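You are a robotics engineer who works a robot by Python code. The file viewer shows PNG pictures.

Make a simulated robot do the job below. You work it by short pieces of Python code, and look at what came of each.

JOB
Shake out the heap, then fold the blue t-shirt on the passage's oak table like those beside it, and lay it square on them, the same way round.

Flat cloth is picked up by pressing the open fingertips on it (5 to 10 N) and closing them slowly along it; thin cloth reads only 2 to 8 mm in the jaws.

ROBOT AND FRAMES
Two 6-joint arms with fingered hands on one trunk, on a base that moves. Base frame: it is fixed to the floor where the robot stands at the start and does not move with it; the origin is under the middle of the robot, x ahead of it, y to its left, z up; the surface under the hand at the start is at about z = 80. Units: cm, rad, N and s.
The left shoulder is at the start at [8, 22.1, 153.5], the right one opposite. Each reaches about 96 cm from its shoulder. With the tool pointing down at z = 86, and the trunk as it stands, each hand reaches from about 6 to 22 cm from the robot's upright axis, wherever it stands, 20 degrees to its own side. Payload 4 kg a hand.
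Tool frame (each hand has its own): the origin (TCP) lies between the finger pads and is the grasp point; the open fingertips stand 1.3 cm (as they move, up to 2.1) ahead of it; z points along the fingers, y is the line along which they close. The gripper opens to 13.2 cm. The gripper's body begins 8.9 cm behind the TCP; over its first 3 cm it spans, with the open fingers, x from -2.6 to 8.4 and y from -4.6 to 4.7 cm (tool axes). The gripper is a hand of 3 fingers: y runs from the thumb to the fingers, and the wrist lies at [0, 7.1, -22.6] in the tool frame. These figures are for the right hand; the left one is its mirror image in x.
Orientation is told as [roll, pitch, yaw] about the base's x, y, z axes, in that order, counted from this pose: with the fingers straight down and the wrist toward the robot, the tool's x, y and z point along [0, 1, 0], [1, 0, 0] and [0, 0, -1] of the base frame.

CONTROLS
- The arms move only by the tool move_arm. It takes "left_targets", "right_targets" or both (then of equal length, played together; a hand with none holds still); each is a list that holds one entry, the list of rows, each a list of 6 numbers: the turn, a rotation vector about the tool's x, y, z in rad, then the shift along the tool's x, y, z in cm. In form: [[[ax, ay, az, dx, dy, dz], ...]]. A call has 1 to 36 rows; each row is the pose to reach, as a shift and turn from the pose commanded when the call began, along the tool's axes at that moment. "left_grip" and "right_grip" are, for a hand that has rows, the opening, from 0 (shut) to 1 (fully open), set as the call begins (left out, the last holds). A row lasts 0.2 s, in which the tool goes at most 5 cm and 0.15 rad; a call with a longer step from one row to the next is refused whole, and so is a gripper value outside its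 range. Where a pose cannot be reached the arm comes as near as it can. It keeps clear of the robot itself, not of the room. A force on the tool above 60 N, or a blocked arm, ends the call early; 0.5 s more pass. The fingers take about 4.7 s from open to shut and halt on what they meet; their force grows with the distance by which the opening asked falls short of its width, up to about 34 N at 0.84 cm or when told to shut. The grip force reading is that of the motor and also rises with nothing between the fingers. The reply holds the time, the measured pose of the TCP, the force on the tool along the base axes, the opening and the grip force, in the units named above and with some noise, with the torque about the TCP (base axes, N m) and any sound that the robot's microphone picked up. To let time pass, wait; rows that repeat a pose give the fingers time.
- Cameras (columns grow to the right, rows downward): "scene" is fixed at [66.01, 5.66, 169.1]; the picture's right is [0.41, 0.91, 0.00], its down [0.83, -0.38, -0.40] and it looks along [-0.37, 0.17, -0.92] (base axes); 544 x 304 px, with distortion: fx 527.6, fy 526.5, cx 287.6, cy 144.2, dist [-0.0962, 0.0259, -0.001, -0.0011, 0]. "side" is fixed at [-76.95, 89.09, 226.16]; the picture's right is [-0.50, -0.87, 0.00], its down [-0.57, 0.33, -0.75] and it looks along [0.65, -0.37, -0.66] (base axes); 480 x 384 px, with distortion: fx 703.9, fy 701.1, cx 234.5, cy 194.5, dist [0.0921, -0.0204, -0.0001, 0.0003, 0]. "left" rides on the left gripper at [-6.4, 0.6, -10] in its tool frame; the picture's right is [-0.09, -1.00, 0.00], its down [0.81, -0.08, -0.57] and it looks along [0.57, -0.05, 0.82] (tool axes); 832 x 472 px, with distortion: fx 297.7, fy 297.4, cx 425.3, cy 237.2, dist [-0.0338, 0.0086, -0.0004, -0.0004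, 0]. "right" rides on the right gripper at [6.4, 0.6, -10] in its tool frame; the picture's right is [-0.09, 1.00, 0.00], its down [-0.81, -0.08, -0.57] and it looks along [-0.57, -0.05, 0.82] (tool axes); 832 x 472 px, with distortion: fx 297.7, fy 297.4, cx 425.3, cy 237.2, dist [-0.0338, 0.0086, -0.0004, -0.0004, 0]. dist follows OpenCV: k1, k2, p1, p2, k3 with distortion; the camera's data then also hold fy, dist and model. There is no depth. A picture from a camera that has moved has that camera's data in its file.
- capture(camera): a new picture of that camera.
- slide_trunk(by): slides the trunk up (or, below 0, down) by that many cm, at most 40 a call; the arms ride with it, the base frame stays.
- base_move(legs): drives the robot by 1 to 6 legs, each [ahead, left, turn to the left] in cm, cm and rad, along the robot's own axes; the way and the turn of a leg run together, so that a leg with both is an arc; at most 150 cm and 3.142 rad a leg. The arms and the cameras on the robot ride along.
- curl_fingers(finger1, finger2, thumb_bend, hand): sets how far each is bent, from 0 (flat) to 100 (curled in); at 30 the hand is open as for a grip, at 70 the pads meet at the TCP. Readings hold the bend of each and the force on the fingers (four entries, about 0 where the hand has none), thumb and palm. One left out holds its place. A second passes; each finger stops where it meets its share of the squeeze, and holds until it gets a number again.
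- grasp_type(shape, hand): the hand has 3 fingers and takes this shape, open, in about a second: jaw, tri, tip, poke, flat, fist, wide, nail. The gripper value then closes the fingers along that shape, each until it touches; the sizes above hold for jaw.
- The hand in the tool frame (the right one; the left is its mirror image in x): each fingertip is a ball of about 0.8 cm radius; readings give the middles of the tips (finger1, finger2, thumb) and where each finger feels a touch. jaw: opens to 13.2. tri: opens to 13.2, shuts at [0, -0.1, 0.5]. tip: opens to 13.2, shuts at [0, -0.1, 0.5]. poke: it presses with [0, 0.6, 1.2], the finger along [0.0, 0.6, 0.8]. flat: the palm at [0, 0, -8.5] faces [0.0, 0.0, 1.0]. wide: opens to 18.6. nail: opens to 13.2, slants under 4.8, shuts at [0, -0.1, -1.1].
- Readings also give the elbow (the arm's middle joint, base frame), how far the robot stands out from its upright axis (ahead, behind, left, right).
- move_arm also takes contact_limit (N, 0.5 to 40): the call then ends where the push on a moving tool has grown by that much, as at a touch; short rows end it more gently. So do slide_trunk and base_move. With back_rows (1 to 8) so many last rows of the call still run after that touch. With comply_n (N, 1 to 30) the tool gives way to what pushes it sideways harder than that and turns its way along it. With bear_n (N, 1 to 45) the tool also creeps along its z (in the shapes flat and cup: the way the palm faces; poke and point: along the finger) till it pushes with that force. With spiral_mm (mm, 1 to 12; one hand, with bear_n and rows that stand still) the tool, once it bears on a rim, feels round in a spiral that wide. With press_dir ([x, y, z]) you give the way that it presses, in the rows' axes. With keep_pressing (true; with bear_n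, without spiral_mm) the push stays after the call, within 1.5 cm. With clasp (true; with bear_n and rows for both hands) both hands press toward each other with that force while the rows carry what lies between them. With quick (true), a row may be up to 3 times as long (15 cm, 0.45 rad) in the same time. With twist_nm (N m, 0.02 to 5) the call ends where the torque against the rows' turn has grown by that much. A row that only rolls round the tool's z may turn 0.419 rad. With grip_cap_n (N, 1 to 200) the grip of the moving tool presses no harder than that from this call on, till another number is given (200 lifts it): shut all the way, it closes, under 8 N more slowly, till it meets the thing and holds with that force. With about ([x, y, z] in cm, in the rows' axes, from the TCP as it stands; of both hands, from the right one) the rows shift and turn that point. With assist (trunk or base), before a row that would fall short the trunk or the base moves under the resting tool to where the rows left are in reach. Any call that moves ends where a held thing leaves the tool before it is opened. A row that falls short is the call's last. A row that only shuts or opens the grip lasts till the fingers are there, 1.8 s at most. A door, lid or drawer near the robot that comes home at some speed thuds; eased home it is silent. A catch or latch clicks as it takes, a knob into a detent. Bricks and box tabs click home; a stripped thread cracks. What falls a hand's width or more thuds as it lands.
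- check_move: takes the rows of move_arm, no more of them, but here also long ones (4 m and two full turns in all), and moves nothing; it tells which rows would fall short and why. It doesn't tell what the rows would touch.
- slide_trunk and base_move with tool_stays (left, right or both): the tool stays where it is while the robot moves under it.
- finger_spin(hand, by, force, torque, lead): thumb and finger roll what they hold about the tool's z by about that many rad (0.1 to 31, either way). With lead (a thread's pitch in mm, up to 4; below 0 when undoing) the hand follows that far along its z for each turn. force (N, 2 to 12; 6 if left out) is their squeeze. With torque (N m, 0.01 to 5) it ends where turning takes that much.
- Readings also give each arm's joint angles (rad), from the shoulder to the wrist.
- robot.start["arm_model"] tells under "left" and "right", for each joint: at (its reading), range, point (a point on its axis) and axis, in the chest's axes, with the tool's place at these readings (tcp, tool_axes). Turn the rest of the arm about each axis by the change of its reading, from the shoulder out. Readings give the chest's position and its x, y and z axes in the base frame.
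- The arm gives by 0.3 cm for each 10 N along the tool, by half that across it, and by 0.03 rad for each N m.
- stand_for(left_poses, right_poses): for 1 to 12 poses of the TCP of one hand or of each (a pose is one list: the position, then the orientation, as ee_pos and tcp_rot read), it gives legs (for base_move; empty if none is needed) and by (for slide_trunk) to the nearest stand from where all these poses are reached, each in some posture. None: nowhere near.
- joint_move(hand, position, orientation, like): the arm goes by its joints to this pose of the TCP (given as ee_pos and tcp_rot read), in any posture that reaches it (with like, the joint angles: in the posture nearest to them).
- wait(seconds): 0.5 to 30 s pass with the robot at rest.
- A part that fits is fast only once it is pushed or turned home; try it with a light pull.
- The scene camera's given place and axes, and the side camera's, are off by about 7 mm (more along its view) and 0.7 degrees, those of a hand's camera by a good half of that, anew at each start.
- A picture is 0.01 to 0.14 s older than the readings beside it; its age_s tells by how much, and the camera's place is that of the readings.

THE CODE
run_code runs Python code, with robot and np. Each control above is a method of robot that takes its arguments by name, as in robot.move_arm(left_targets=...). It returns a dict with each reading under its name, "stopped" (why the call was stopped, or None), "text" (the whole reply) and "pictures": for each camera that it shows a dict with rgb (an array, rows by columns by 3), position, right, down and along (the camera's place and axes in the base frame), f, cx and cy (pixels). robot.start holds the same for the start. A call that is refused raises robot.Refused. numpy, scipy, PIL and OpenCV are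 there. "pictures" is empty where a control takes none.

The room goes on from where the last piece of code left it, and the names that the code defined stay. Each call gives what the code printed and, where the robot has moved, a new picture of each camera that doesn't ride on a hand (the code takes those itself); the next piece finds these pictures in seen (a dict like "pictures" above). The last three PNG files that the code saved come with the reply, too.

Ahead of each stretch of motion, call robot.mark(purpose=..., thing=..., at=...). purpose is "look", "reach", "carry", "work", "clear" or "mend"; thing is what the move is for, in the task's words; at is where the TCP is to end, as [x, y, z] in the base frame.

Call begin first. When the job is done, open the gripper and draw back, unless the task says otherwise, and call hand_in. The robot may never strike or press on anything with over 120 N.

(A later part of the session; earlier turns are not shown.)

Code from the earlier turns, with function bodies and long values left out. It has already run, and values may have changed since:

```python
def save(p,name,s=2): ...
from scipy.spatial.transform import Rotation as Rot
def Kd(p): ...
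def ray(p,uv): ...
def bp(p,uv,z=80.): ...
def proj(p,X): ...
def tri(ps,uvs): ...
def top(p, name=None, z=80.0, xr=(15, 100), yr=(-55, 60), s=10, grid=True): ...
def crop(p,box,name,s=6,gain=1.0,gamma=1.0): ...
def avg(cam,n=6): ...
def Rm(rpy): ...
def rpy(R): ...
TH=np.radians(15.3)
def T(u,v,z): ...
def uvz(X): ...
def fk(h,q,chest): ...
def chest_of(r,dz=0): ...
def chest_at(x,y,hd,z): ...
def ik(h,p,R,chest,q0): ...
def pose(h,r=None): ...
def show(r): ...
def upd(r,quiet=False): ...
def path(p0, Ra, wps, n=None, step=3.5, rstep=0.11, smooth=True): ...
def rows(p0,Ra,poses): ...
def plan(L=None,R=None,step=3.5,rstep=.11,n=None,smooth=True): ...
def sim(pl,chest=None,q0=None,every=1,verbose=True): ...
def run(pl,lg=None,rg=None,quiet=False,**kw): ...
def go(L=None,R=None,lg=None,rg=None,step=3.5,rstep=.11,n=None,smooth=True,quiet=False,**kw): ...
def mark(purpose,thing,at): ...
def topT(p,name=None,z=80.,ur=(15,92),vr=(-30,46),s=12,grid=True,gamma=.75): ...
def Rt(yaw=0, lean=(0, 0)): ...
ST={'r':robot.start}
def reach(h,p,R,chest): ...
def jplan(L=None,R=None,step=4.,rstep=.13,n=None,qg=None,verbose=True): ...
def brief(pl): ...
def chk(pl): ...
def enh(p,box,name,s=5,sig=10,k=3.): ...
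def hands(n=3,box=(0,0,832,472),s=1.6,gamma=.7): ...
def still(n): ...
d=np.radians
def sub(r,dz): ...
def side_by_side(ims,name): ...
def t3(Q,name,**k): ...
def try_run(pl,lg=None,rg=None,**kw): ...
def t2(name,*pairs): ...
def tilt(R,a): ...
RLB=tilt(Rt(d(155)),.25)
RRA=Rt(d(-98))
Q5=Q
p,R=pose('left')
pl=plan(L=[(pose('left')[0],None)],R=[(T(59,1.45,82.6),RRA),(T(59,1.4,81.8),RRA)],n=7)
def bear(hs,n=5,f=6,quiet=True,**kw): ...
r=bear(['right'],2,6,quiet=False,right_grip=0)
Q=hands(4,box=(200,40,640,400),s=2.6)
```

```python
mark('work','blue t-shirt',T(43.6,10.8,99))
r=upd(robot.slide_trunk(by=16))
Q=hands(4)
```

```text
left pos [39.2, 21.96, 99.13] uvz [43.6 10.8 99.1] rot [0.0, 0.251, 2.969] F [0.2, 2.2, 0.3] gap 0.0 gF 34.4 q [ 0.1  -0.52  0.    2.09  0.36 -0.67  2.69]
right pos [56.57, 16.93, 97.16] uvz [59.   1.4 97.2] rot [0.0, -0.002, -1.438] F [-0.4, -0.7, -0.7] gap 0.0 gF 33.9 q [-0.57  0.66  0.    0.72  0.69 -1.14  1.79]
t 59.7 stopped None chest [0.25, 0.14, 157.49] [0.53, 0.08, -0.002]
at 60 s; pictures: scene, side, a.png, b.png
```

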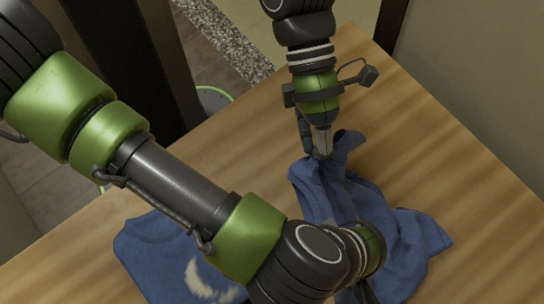

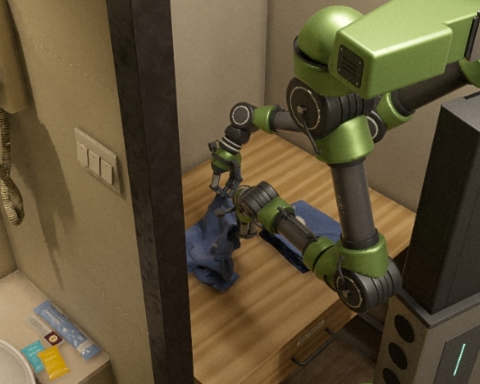

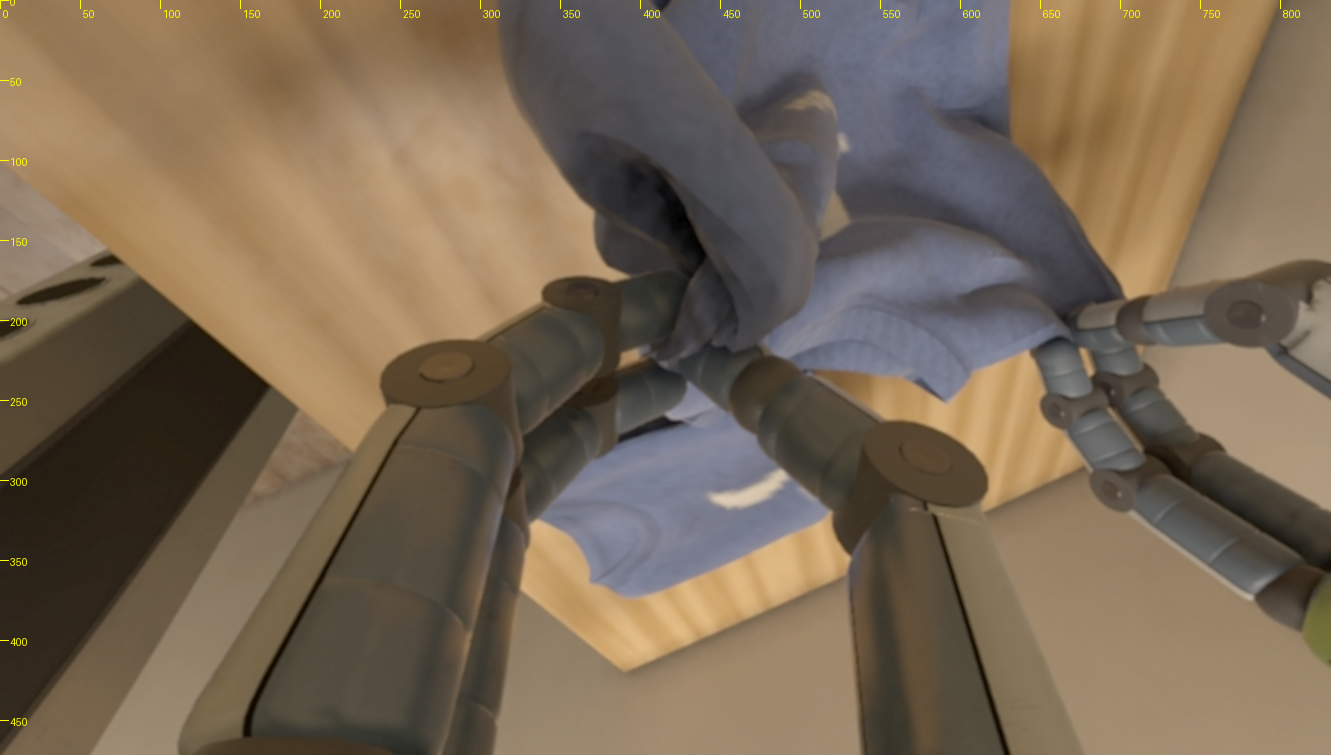

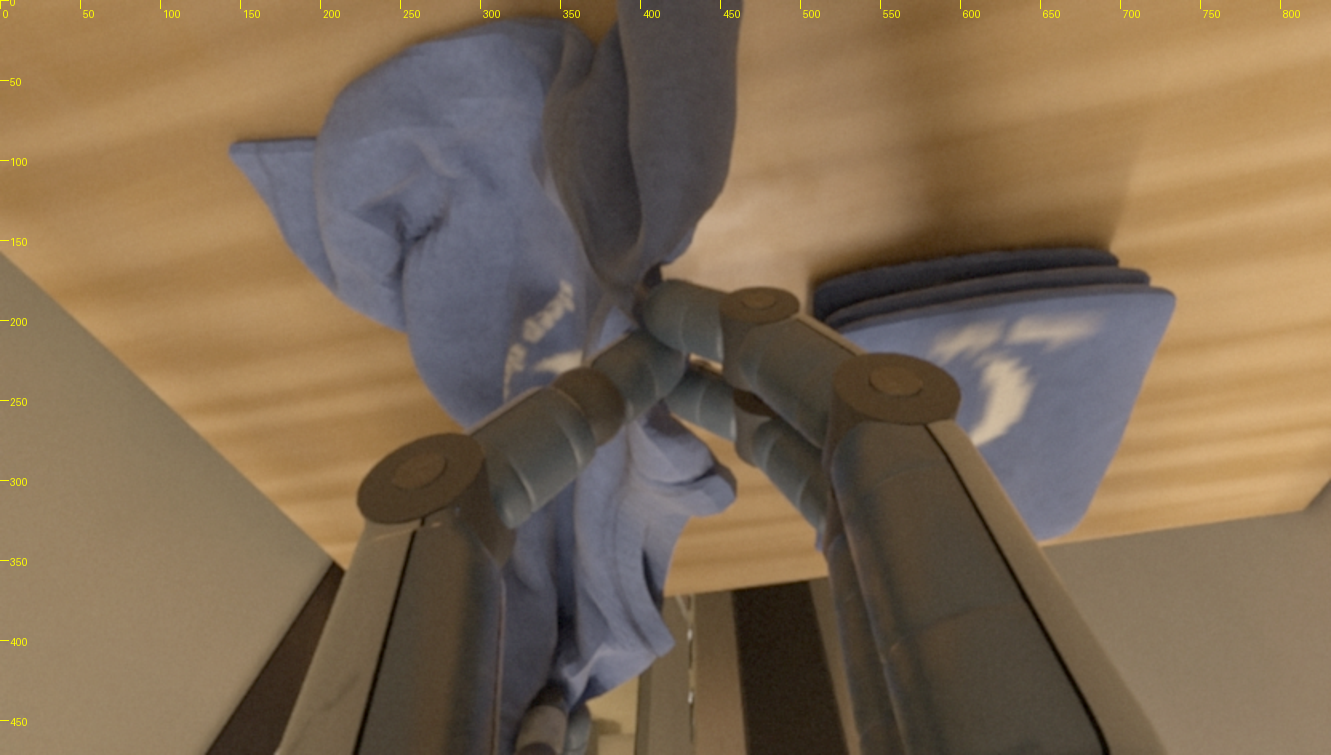

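```python
pl=plan(L=[(T(46,19,114),Rt(d(148),(.15,0))),(T(51,24,131),Rt(d(140),(.15,0)))],R=[(T(55,2,113),Rt(d(-115))),(T(51,3.5,131),Rt(d(-130),(.1,0)))],step=3)
sim(pl);print([round(float(np.linalg.norm(a[0]-b[0])),1) for a,b in zip(pl['left'],pl['right'])])
mark('work','blue t-shirt',T(51,24,131))
r=try_run(pl)
Q=hands(4); crop(avg('side',3),(150,60,370,320),'c.png',4,gamma=.7)
```

```text
left maxerr 0.69 last 0.69 jump 0.12 q [ 0.58  0.25  0.    2.48  0.71 -2.01  2.64] elbow zmin 119.8 v 18.2 23.2 wrist u max 41.8 v 17.3 28.6 zmin 121.6
right maxerr 0.00 last 0.00 jump 0.15 q [-0.73  0.58  0.    1.9   0.23 -1.74  2.83] elbow zmin 126.0 v -16.3 -12.7 wrist u max 57.1 v -5.5 -1.9 zmin 122.1
[18.1, 18.1, 18.2, 18.4, 18.7, 18.9, 19.2, 19.5, 19.7, 19.9, 20.0, 20.2, 20.3, 20.5]
NOT RUN: left hand would fall short: row 14 (row 14: joint 5 at its end (1 is at the shoulder); short by 1.5 cm and 0.017 rad; no clear posture reaches the last pose from here; it does with the base -7.1 cm ahead and 7.1 to the left; it does with the tool turned by [-0.105, -0.244, -0.017] rad about the base axes; with assist the robot looks for a place from which the rows are in reach)
at 60 s; pictures: scene, side, a.png, b.png, c.png
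```

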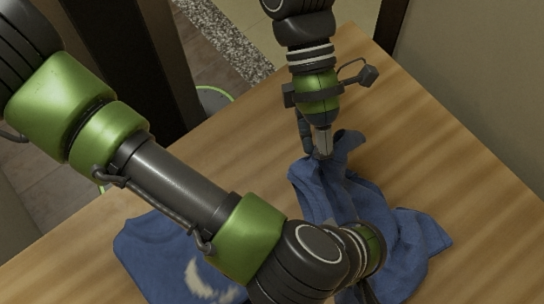

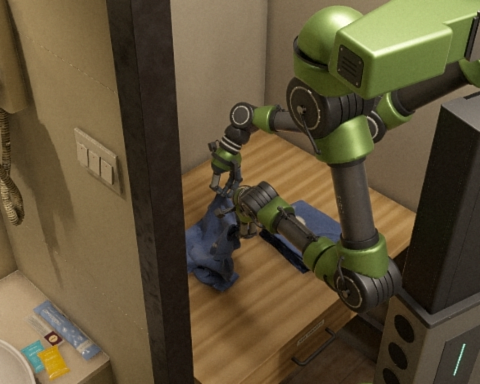

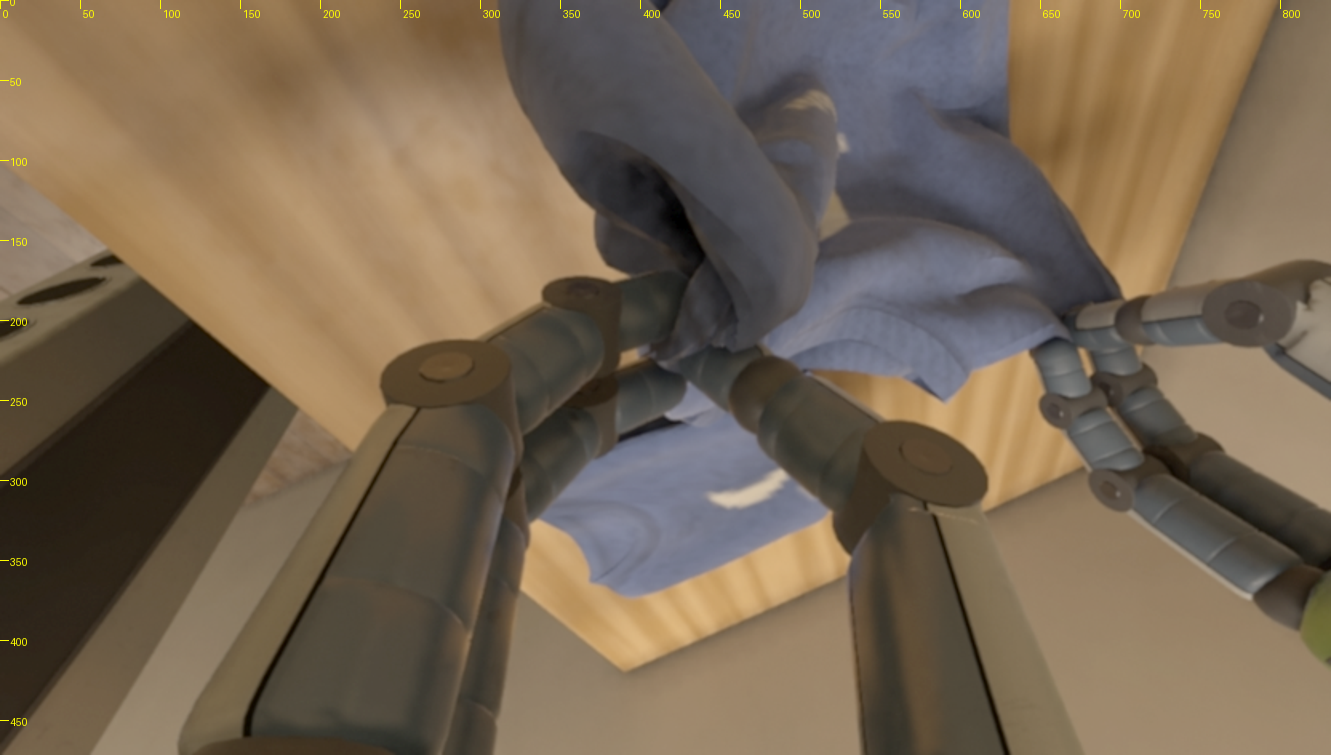

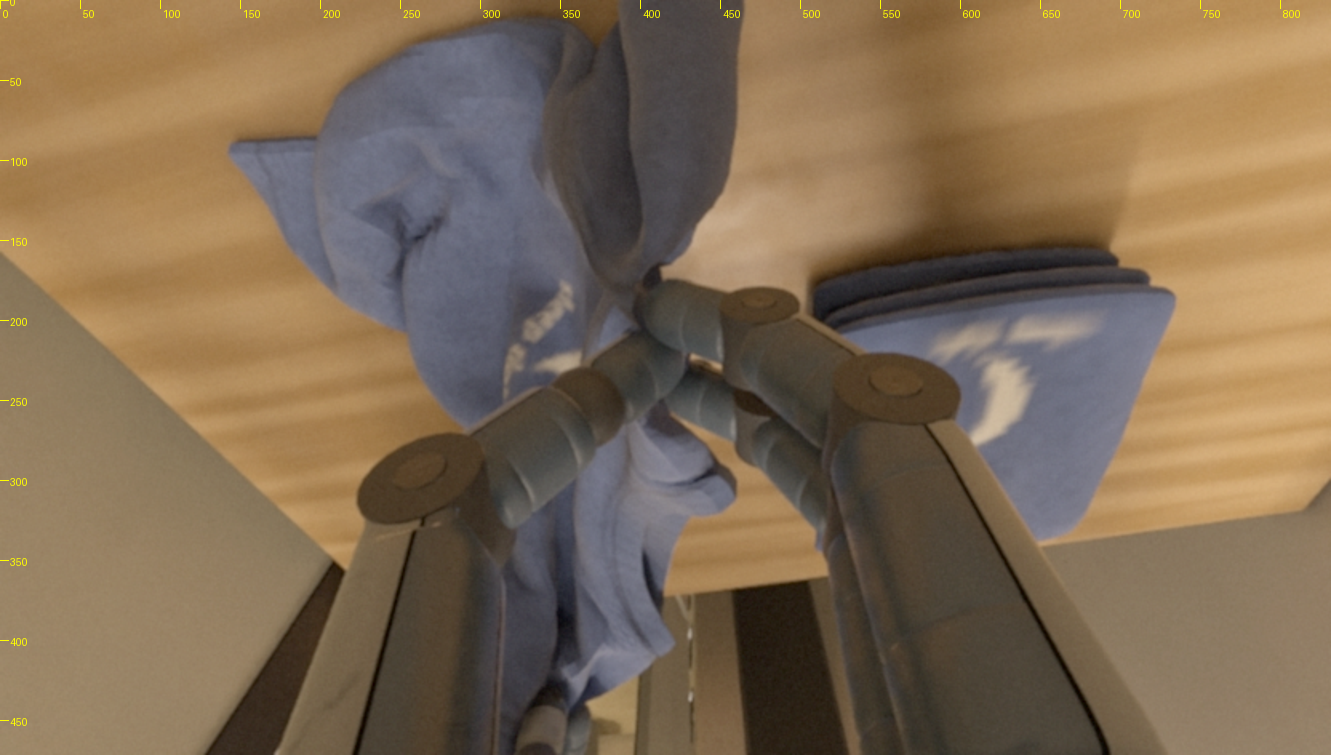

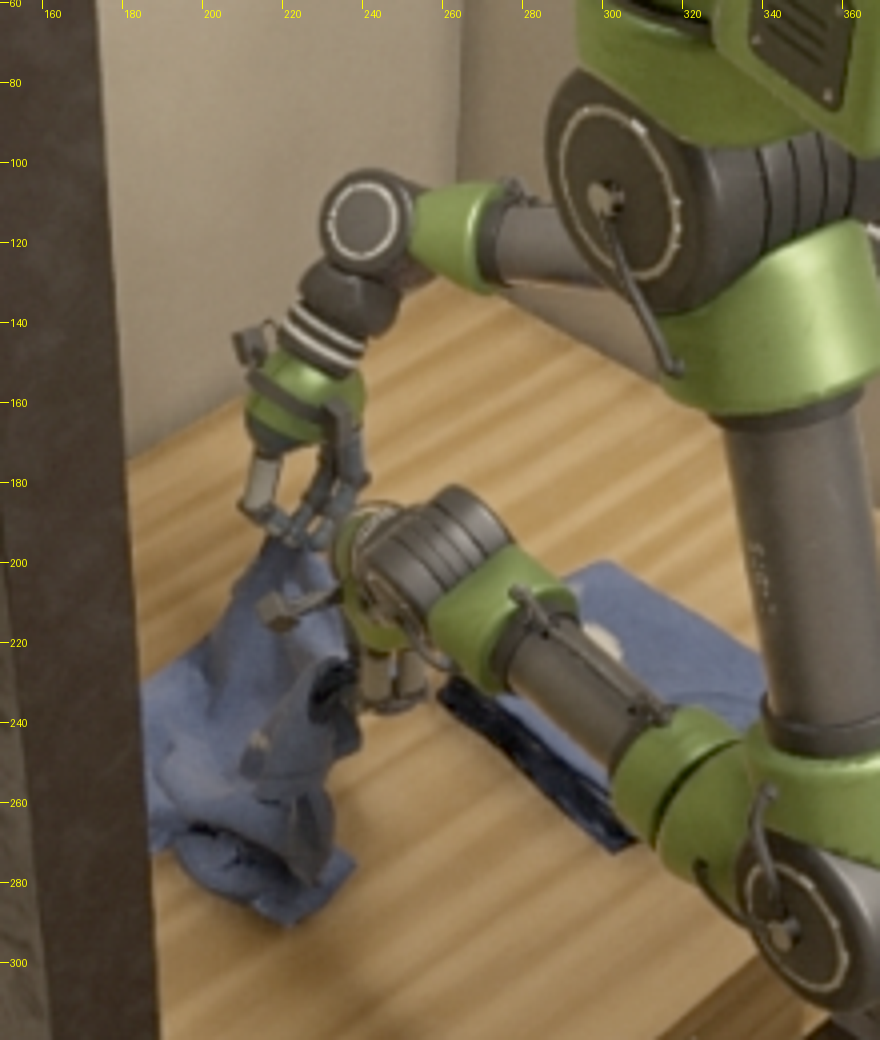

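```python
pl=plan(L=[(T(48,19,114),Rt(d(148),(.2,0))),(T(56,24,131),Rt(d(142),(.25,0)))],R=[(T(57,2,113),Rt(d(-115),(.1,0))),(T(56,3.5,131),Rt(d(-130),(.2,0)))],step=3)
sim(pl);print([round(float(np.linalg.norm(a[0]-b[0])),1) for a,b in zip(pl['left'],pl['right'])])
mark('work','blue t-shirt',T(56,24,131))
r=try_run(pl)
if r: Q=hands(4); crop(avg('side',3),(150,60,370,320),'c.png',4,gamma=.7)
```

```text
left maxerr 0.00 last 0.00 jump 0.11 q [ 0.55  0.29  0.    2.39  0.64 -1.88  2.6 ] elbow zmin 119.8 v 18.3 23.2 wrist u max 45.0 v 17.4 28.4 zmin 121.6
right maxerr 0.00 last 0.00 jump 0.15 q [-0.71  0.61  0.    1.8   0.21 -1.6   2.75] elbow zmin 125.9 v -16.3 -12.8 wrist u max 57.1 v -5.5 -1.9 zmin 122.1
[18.2, 18.3, 18.4, 18.5, 18.8, 19.0, 19.4, 19.6, 19.8, 20.0, 20.1, 20.3, 20.4, 20.5]
left pos [47.68, 37.97, 131.02] uvz [ 56.  24. 131.] rot [-0.157, 0.192, 2.73] F [-0.3, 0.9, 0.2] gap 0.0 gF 34.1 q [ 0.55  0.28  0.    2.41  0.64 -1.9   2.61]
right pos [53.15, 18.14, 131.09] uvz [ 56.1   3.5 131.1] rot [0.152, 0.129, -1.991] F [0.0, -0.2, -1.2] gap 0.0 gF 33.9 q [-0.71  0.61  0.    1.83  0.21 -1.61  2.76]
t 63.5 stopped None chest [0.4, 0.26, 157.47] [0.53, 0.08, -0.002]
  > left joints allow a turn about the tool's z of: [0.175, -0.524]
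  > right joints allow a turn about the tool's z of: [0.175, -0.873]
at 65 s; pictures: scene, side, a.png, b.png, c.png
```

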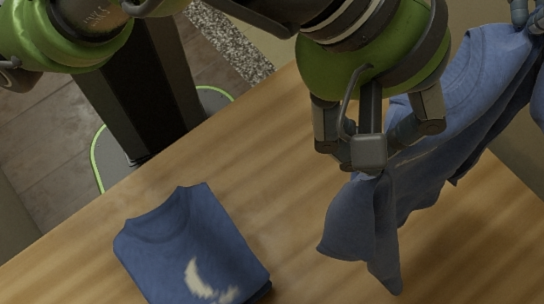

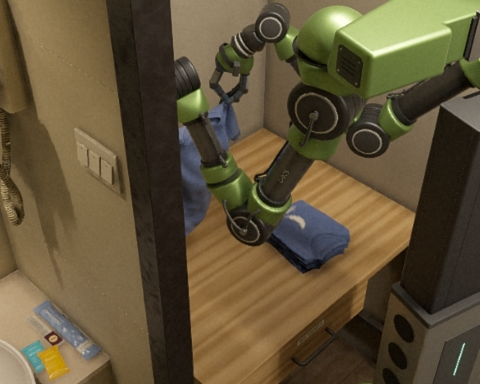

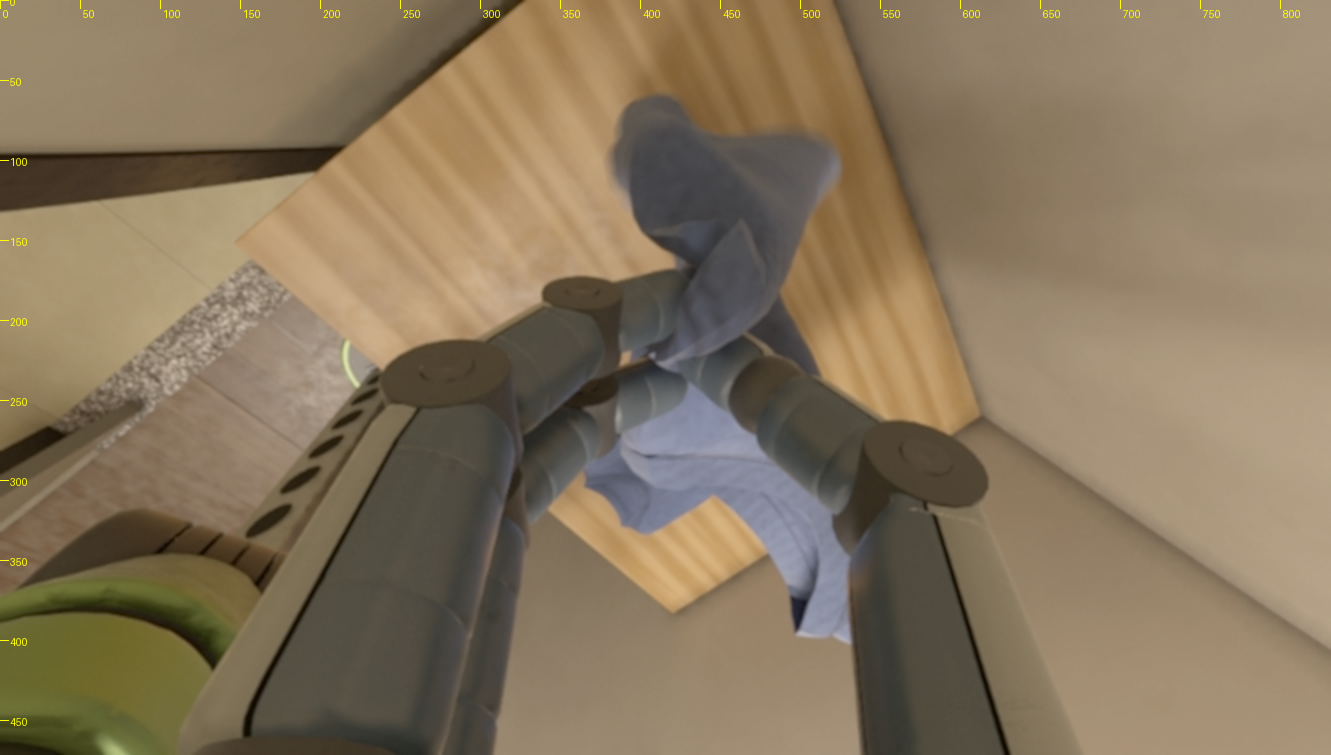

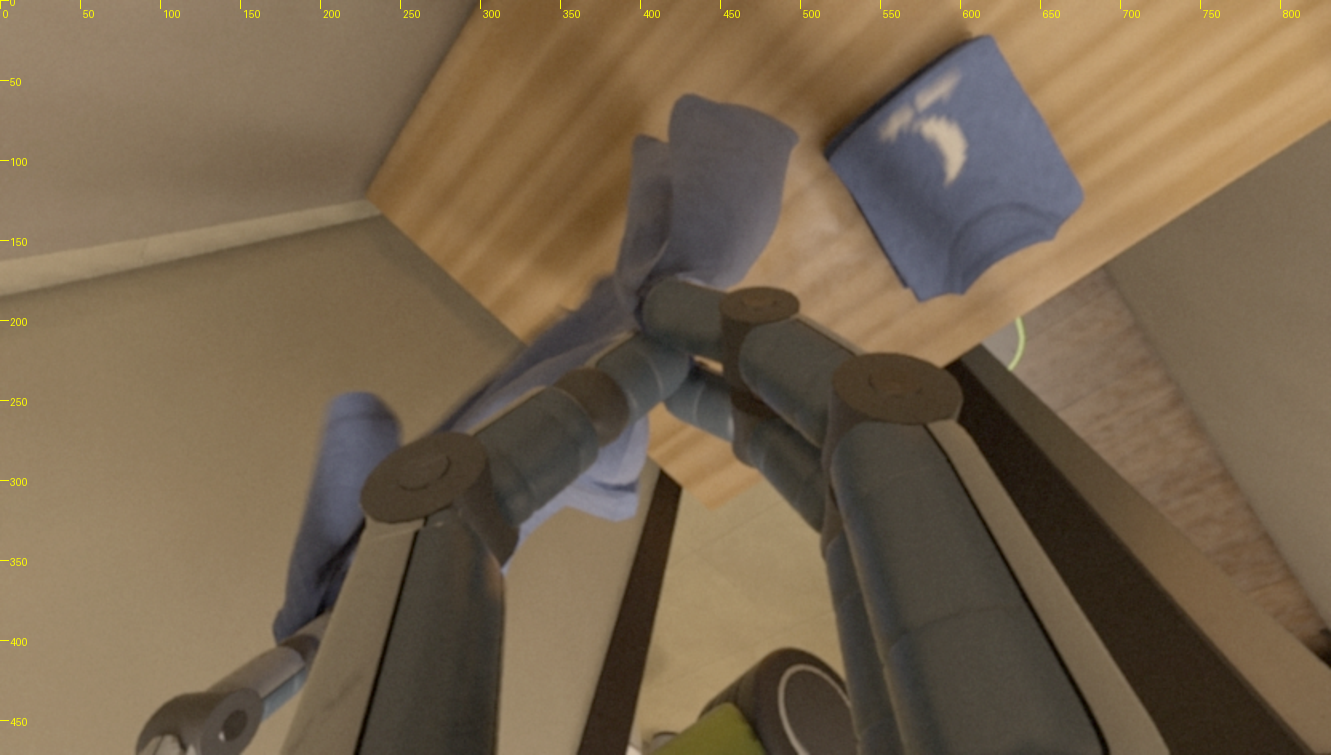

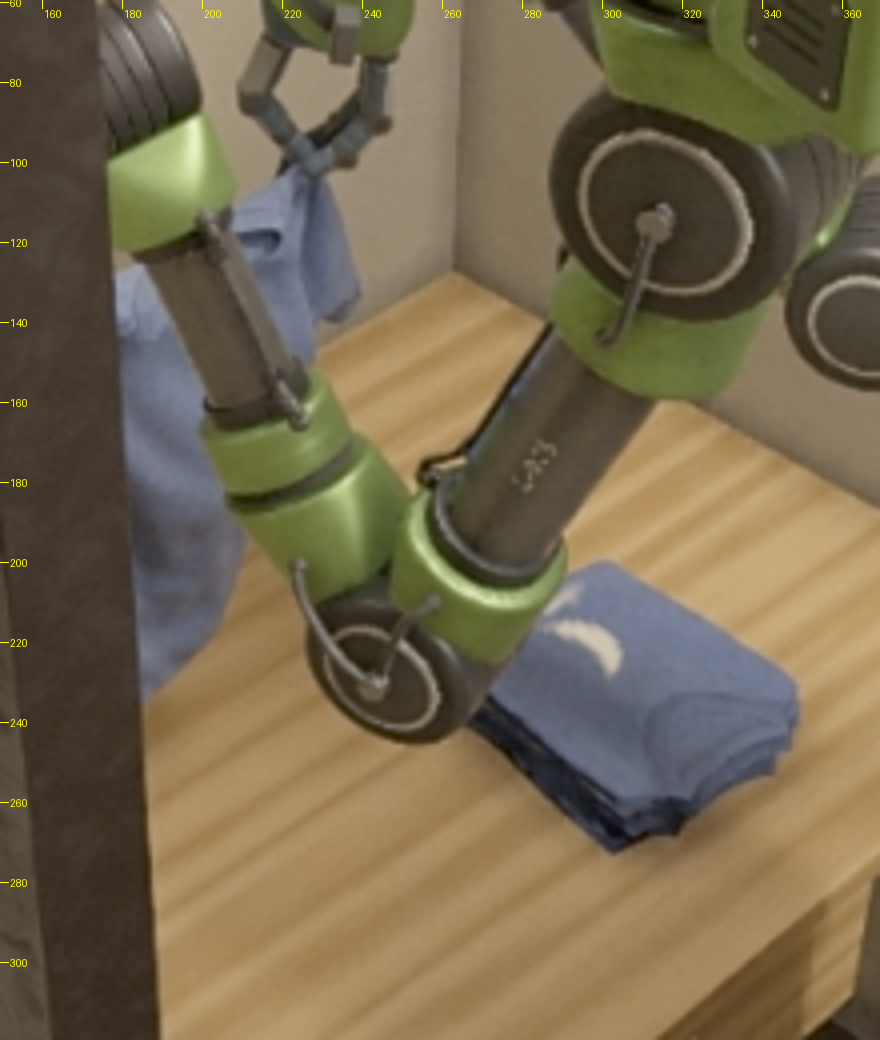

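```python
mark('work','blue t-shirt',T(56,24,131))
r=upd(robot.base_move(legs=[[-5.6,6.2,.269]],tool_stays='both'))
x,y,hd=r['robot x, y, heading']; print(uvz([x,y,0]),np.degrees(hd-TH))
Q=hands(2)
```

```text
left pos [47.68, 37.94, 131.06] uvz [ 56.   24.  131.1] rot [-0.152, 0.195, 2.733] F [-1.1, 1.2, 0.7] gap 0.0 gF 33.9 q [-0.02  0.44  0.    2.12  0.4  -1.71  2.68]
right pos [53.14, 18.12, 131.12] uvz [ 56.    3.5 131.1] rot [0.148, 0.127, -1.995] F [-0.3, 0.1, -1.0] gap 0.0 gF 34.3 q [-0.29  0.53  0.    1.98  0.32 -1.72  2.69]
t 68.0 stopped None chest [-5.96, 5.6, 157.48] [-6.53, 5.32, 0.275]
[-4.9  6.9  0. ] 0.4563393660976376
at 68 s; pictures: scene, side, a.png, b.png
```

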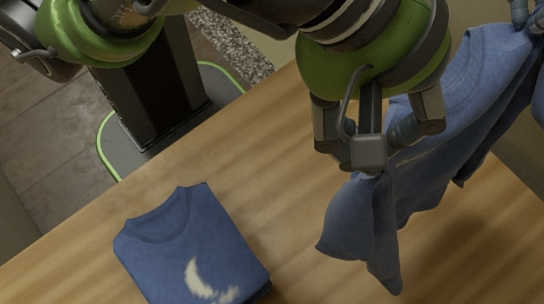

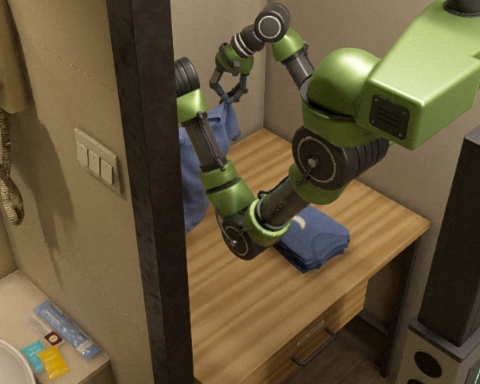

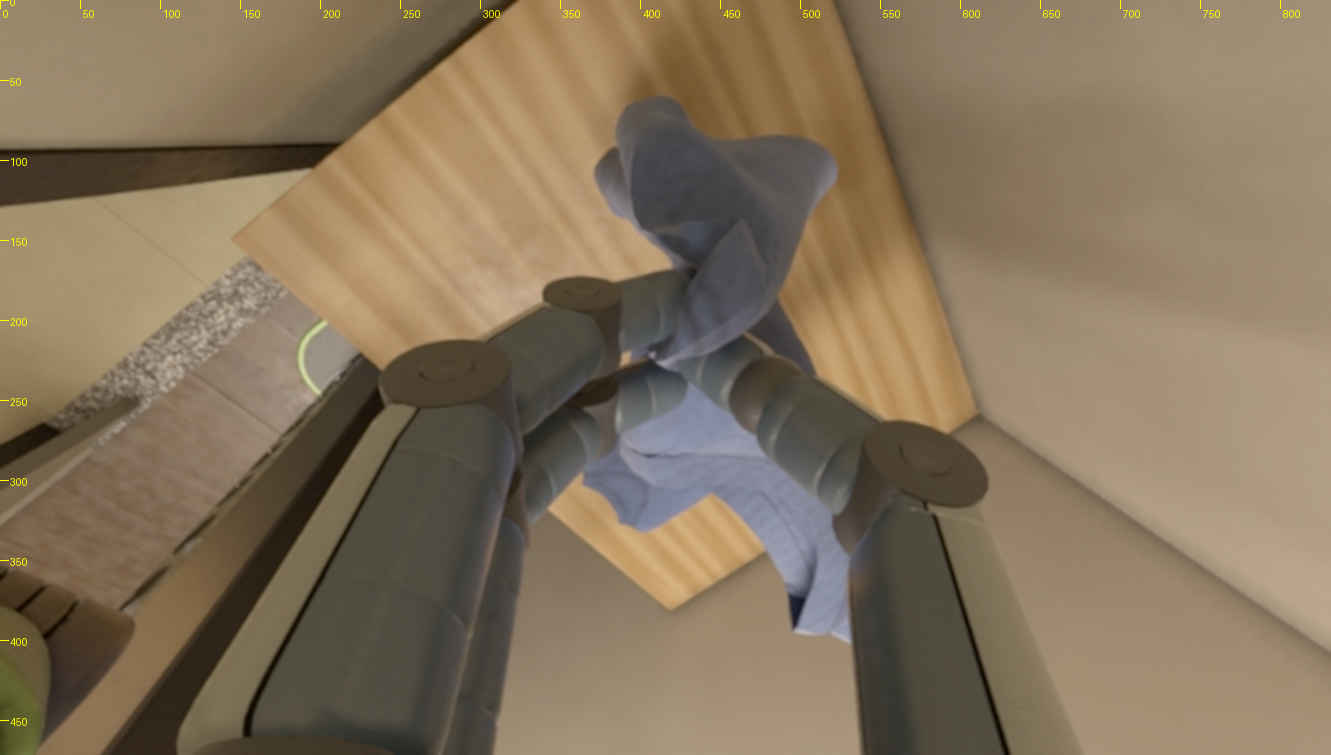

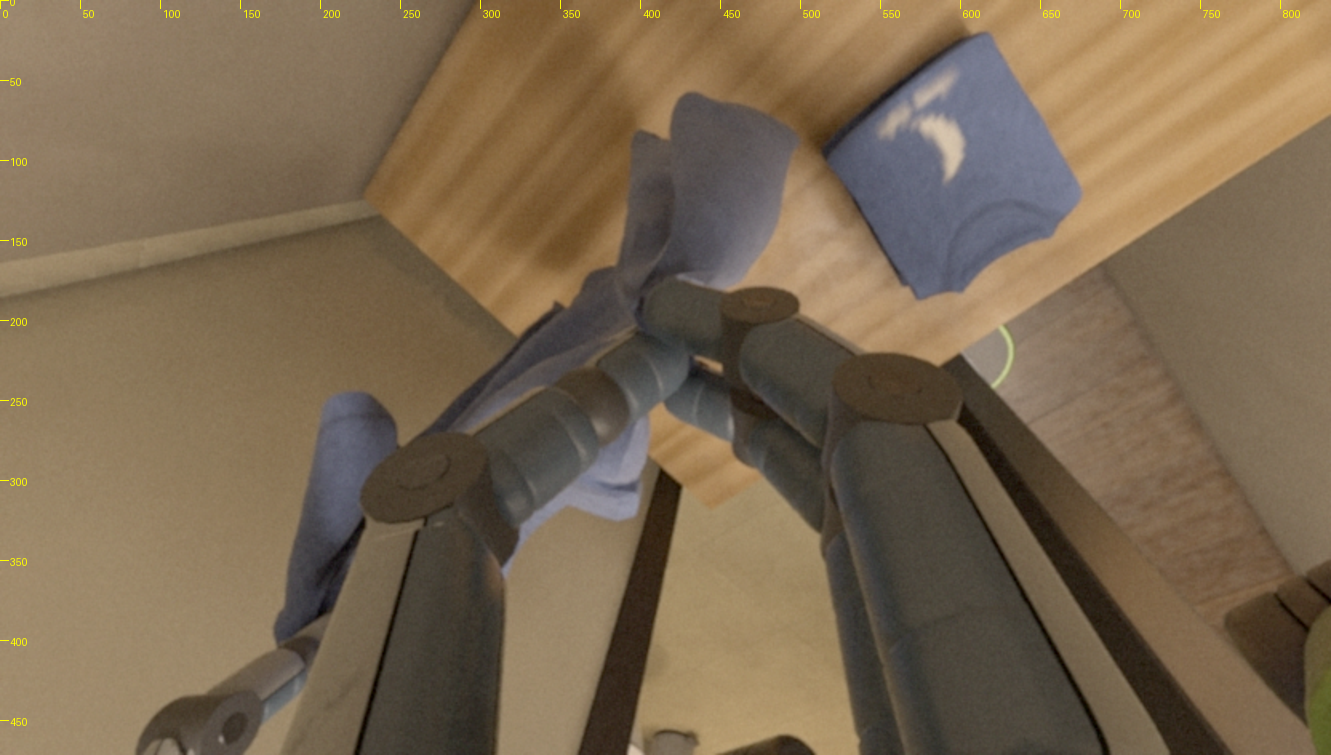

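```python
RLs=Rt(d(148),(.25,0)); RRs=Rt(d(-140),(.25,0))
def both(u,z,w=22,vc=13.8,RL=None,RR=None): return (T(u,vc+w/2,z),RLs if RL is None else RL),(T(u,vc-w/2,z),RRs if RR is None else RR)
seq=[both(56,132,21.3,RL=Rt(d(145),(.25,0)),RR=Rt(d(-135),(.22,0))),both(57,135)]
for i in range(3): seq+=[both(59,137),both(54,127),both(54,127),both(59,137)][(0 if i==0 else 1):]+([both(59,137)] if i<2 else [])
seq=seq[:-1]+[both(55,129),both(55,129)]
pl={'left':[s[0] for s in seq],'right':[s[1] for s in seq]}
print([(float(uvz(s[0][0])[0]),float(s[0][0][2])) for s in seq]); sim(pl)
mark('work','blue t-shirt',T(55,24.8,129))
r=try_run(pl,quick=True)
if r:
    r=upd(robot.wait(seconds=1.0)); Q=hands(2); crop(avg('scene',3),(280,0,544,304),'c.png',3.5,gamma=.7)
```

```text
[(56.0, 132.0), (57.0, 135.0), (59.0, 137.0), (54.0, 127.0), (54.0, 127.0), (59.0, 137.0), (59.0, 137.0), (54.0, 127.0), (54.0, 127.0), (59.0, 137.0), (59.0, 137.0), (54.0, 127.0), (54.0, 127.0), (55.0, 129.0), (55.0, 129.0)]
left maxerr 0.00 last 0.00 jump 0.30 q [-0.01  0.37  0.    2.14  0.34 -1.64  2.73] elbow zmin 123.0 v 28.7 28.8 wrist u max 47.6 v 28.5 28.6 zmin 147.4
right maxerr 0.00 last 0.00 jump 0.29 q [-0.32  0.43  0.    2.05  0.19 -1.59  2.79] elbow zmin 123.9 v -9.7 -7.8 wrist u max 48.2 v -1.9 -1.8 zmin 147.5
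left pos [46.39, 38.45, 129.01] uvz [ 54.9  24.8 129. ] rot [-0.133, 0.21, 2.834] F [-0.4, 1.1, 1.5] gap 0.0 gF 34.0 q [-0.01  0.37  0.    2.15  0.34 -1.65  2.73]
right pos [52.16, 17.18, 129.01] uvz [ 54.8   2.8 129. ] rot [0.168, 0.189, -2.159] F [-0.5, 0.0, -0.8] gap 0.0 gF 34.1 q [-0.32  0.42  0.    2.06  0.18 -1.6   2.79]
t 72.2 stopped None chest [-6.19, 5.56, 157.48] [-6.55, 5.32, 0.275]
  > left joints allow a turn about the tool's z of: [0.873, -0.175]
  > right joints allow a turn about the tool's z of: [0.175, -0.873]
left pos [46.53, 38.45, 129.02] uvz [ 55.   24.8 129. ] rot [-0.133, 0.21, 2.834] F [-0.3, 0.7, 1.1] gap 0.0 gF 34.4 q [-0.01  0.37  0.    2.15  0.34 -1.65  2.73]
right pos [52.31, 17.22, 128.98] uvz [ 55.    2.8 129. ] rot [0.166, 0.187, -2.159] F [0.1, 0.0, -1.5] gap 0.0 gF 33.3 q [-0.32  0.42  0.    2.07  0.18 -1.6   2.79]
t 73.2 stopped None chest [-5.96, 5.63, 157.48] [-6.52, 5.32, 0.275]
at 75 s; pictures: scene, side, a.png, b.png, c.png
```

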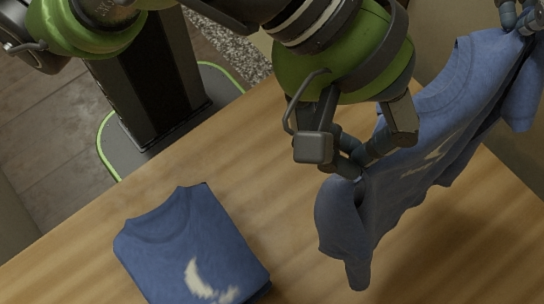

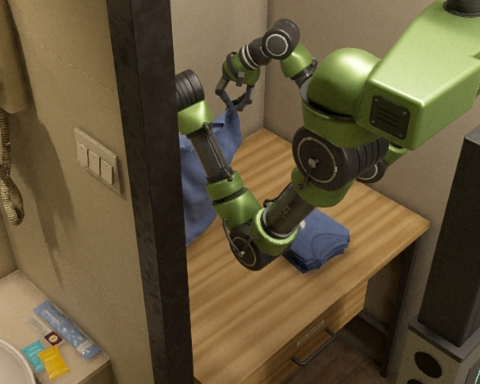

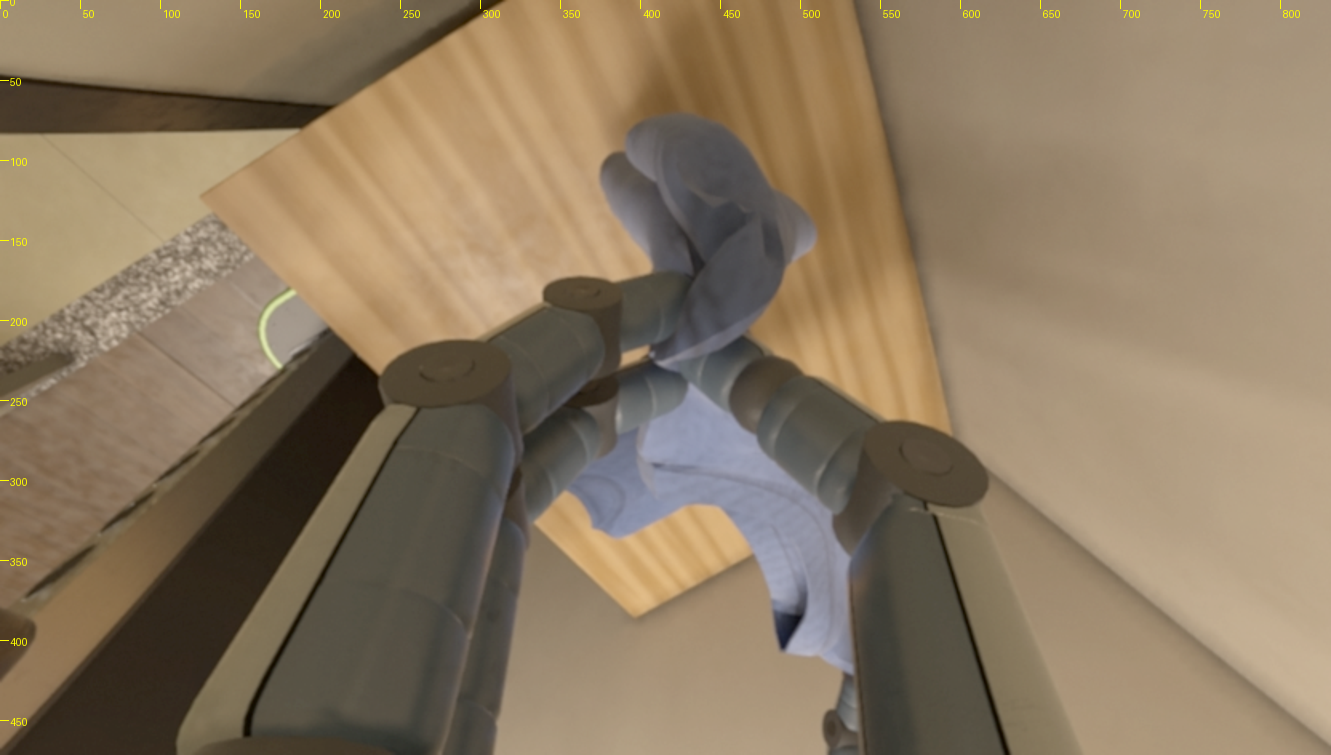

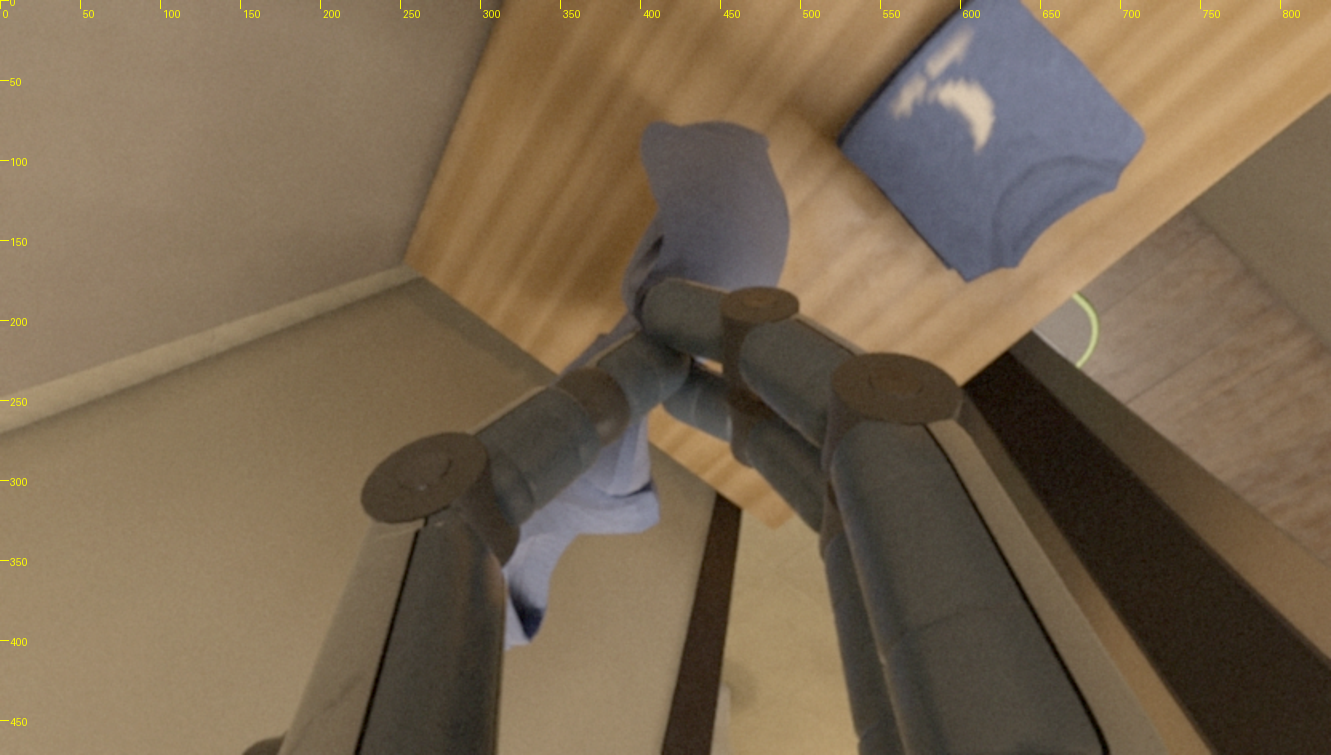

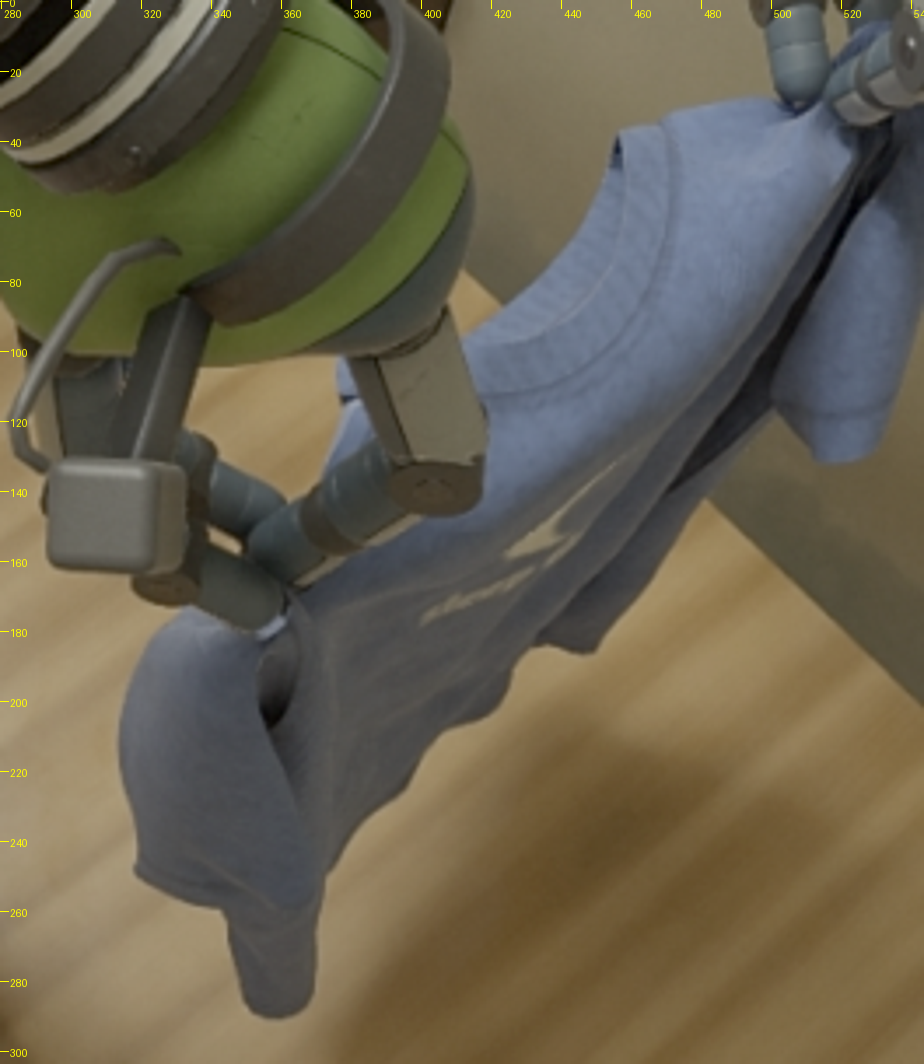

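```python
Q6={c:avg(c,3) for c in('left','right','scene','side')}
t3(Q6,'hem left corner',scene=(449,186),left=(388,96))
t3(Q6,'sleeveB tip',scene=(518,131),left=(497,125))
t3(Q6,'sleeveA tip',scene=(356,289),right=(408,77))
def at_base(u,v,psi,zc): X=T(u,v,0); return chest_at(X[0],X[1],TH+psi,zc)
qL=ST['r']['left_joint angles'];qR=ST['r']['right_joint angles']
for zc,z in((157.5,124),(157.5,115),(149.5,105),(149.5,83),(146,83)):
  for lean in (0,.25):
    s=''
    for h,v,yw,q0 in(('left',24.8,148,qL),('right',2.8,-140,qR)):
        for u in range(30,80,3):
            q,e=ik(h,T(u,v,z),Rt(d(yw),(lean,0)),at_base(0,7,0,zc),q0)
            ok=e<.1 and q[3]<2.45 and abs(q[5])<1.95 and abs(q[6])<2.97 and q[3]>.2
            s+='#' if ok else '.'
        s+='  '
    print(zc,z,lean,s)
```

```text
hem left corner [59.8 25.7 88.7] [0.83, 0.83]
sleeveB tip [ 62.9  22.9 117.8] [0.14, 0.14]
sleeveA tip [ 63.6   0.9 106. ] [0.9, 0.9]
157.5 124 0 .....############  .....############  
157.5 124 0.25 ......###########  .....############  
157.5 115 0 ...##############  ...##############  
157.5 115 0.25 ....#############  ...##############  
149.5 105 0 ...##############  ...##############  
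149.5 105 0.25 ....#############  ...##############  
149.5 83 0 ##############...  ..###########....  
149.5 83 0.25 ###############..  ....###########..  
146 83 0 ###############..  ..############...  
146 83 0.25 ################.  ....############.
at 75 s; pictures: none, as the robot has not moved
```

```python
mark('work','blue t-shirt',T(16,28,106))
r=upd(robot.base_move(legs=[[-22,0,0]]),True)
x,y,hd=r['robot x, y, heading']; print(uvz([x,y,0]),np.degrees(hd-TH),r['stopped'],uvz(r['left_ee_pos']),uvz(r['right_ee_pos']))
R1L=Rt(d(148),(.1,0));R1R=Rt(d(-138),(.1,0))
w=[both(21,124.5,22,16.5,R1L,R1R),both(16,116,22,17,Rt(d(148),(.05,0)),Rt(d(-136),(.05,0)))]
pl=plan(L=[a[0] for a in w],R=[a[1] for a in w],step=2.2); sim(pl)
r=try_run(pl)
if r:
    r=upd(robot.slide_trunk(by=-10))
    Q=hands(2)
```

```text
[-26.7   7.    0. ] -0.17391420854626852 None [ 33.1  24.7 128.9] [ 33.1   2.7 128.9]
left maxerr 0.00 last 0.00 jump 0.05 q [ 0.1  -0.13  0.    2.38  0.41 -1.61  2.62] elbow zmin 119.8 v 28.8 29.6 wrist u max 20.1 v 29.1 31.8 zmin 138.2
right maxerr 0.00 last 0.00 jump 0.05 q [-0.52 -0.    0.    2.24  0.14 -1.52  2.92] elbow zmin 120.0 v -13.3 -9.1 wrist u max 20.6 v -1.2 1.1 zmin 138.3
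left pos [7.84, 31.19, 116.07] uvz [ 15.8  28.  116.1] rot [-0.031, 0.042, 2.848] F [-1.1, 0.5, 1.2] gap 0.0 gF 34.6 q [ 0.1  -0.14  0.    2.39  0.4  -1.61  2.62]
right pos [13.59, 9.97, 116.06] uvz [ 15.7   6.  116.1] rot [0.038, 0.037, -2.11] F [0.0, 0.5, -0.8] gap 0.0 gF 34.3 q [-0.53 -0.01  0.    2.26  0.13 -1.52  2.93]
t 81.1 stopped None chest [-27.51, -0.29, 157.48] [-27.56, -0.3, 0.264]
  > left joints allow a turn about the tool's z of: [0.698, -0.349]
  > right joints allow a turn about the tool's z of: [0.0, -1.047]
left pos [7.87, 31.25, 106.1] uvz [ 15.8  28.1 106.1] rot [-0.031, 0.042, 2.848] F [-0.1, 1.0, 1.2] gap 0.0 gF 33.7 q [ 0.1  -0.14  0.    2.4   0.4  -1.61  2.62]
right pos [13.64, 10.06, 106.14] uvz [ 15.8   6.1 106.1] rot [0.038, 0.038, -2.11] F [-0.5, -0.3, -0.1] gap 0.0 gF 34.3 q [-0.53 -0.01  0.    2.26  0.13 -1.52  2.93]
t 82.8 stopped None chest [-27.47, -0.27, 147.43] [-27.56, -0.3, 0.264]
at 83 s; pictures: scene, side, a.png, b.png
```

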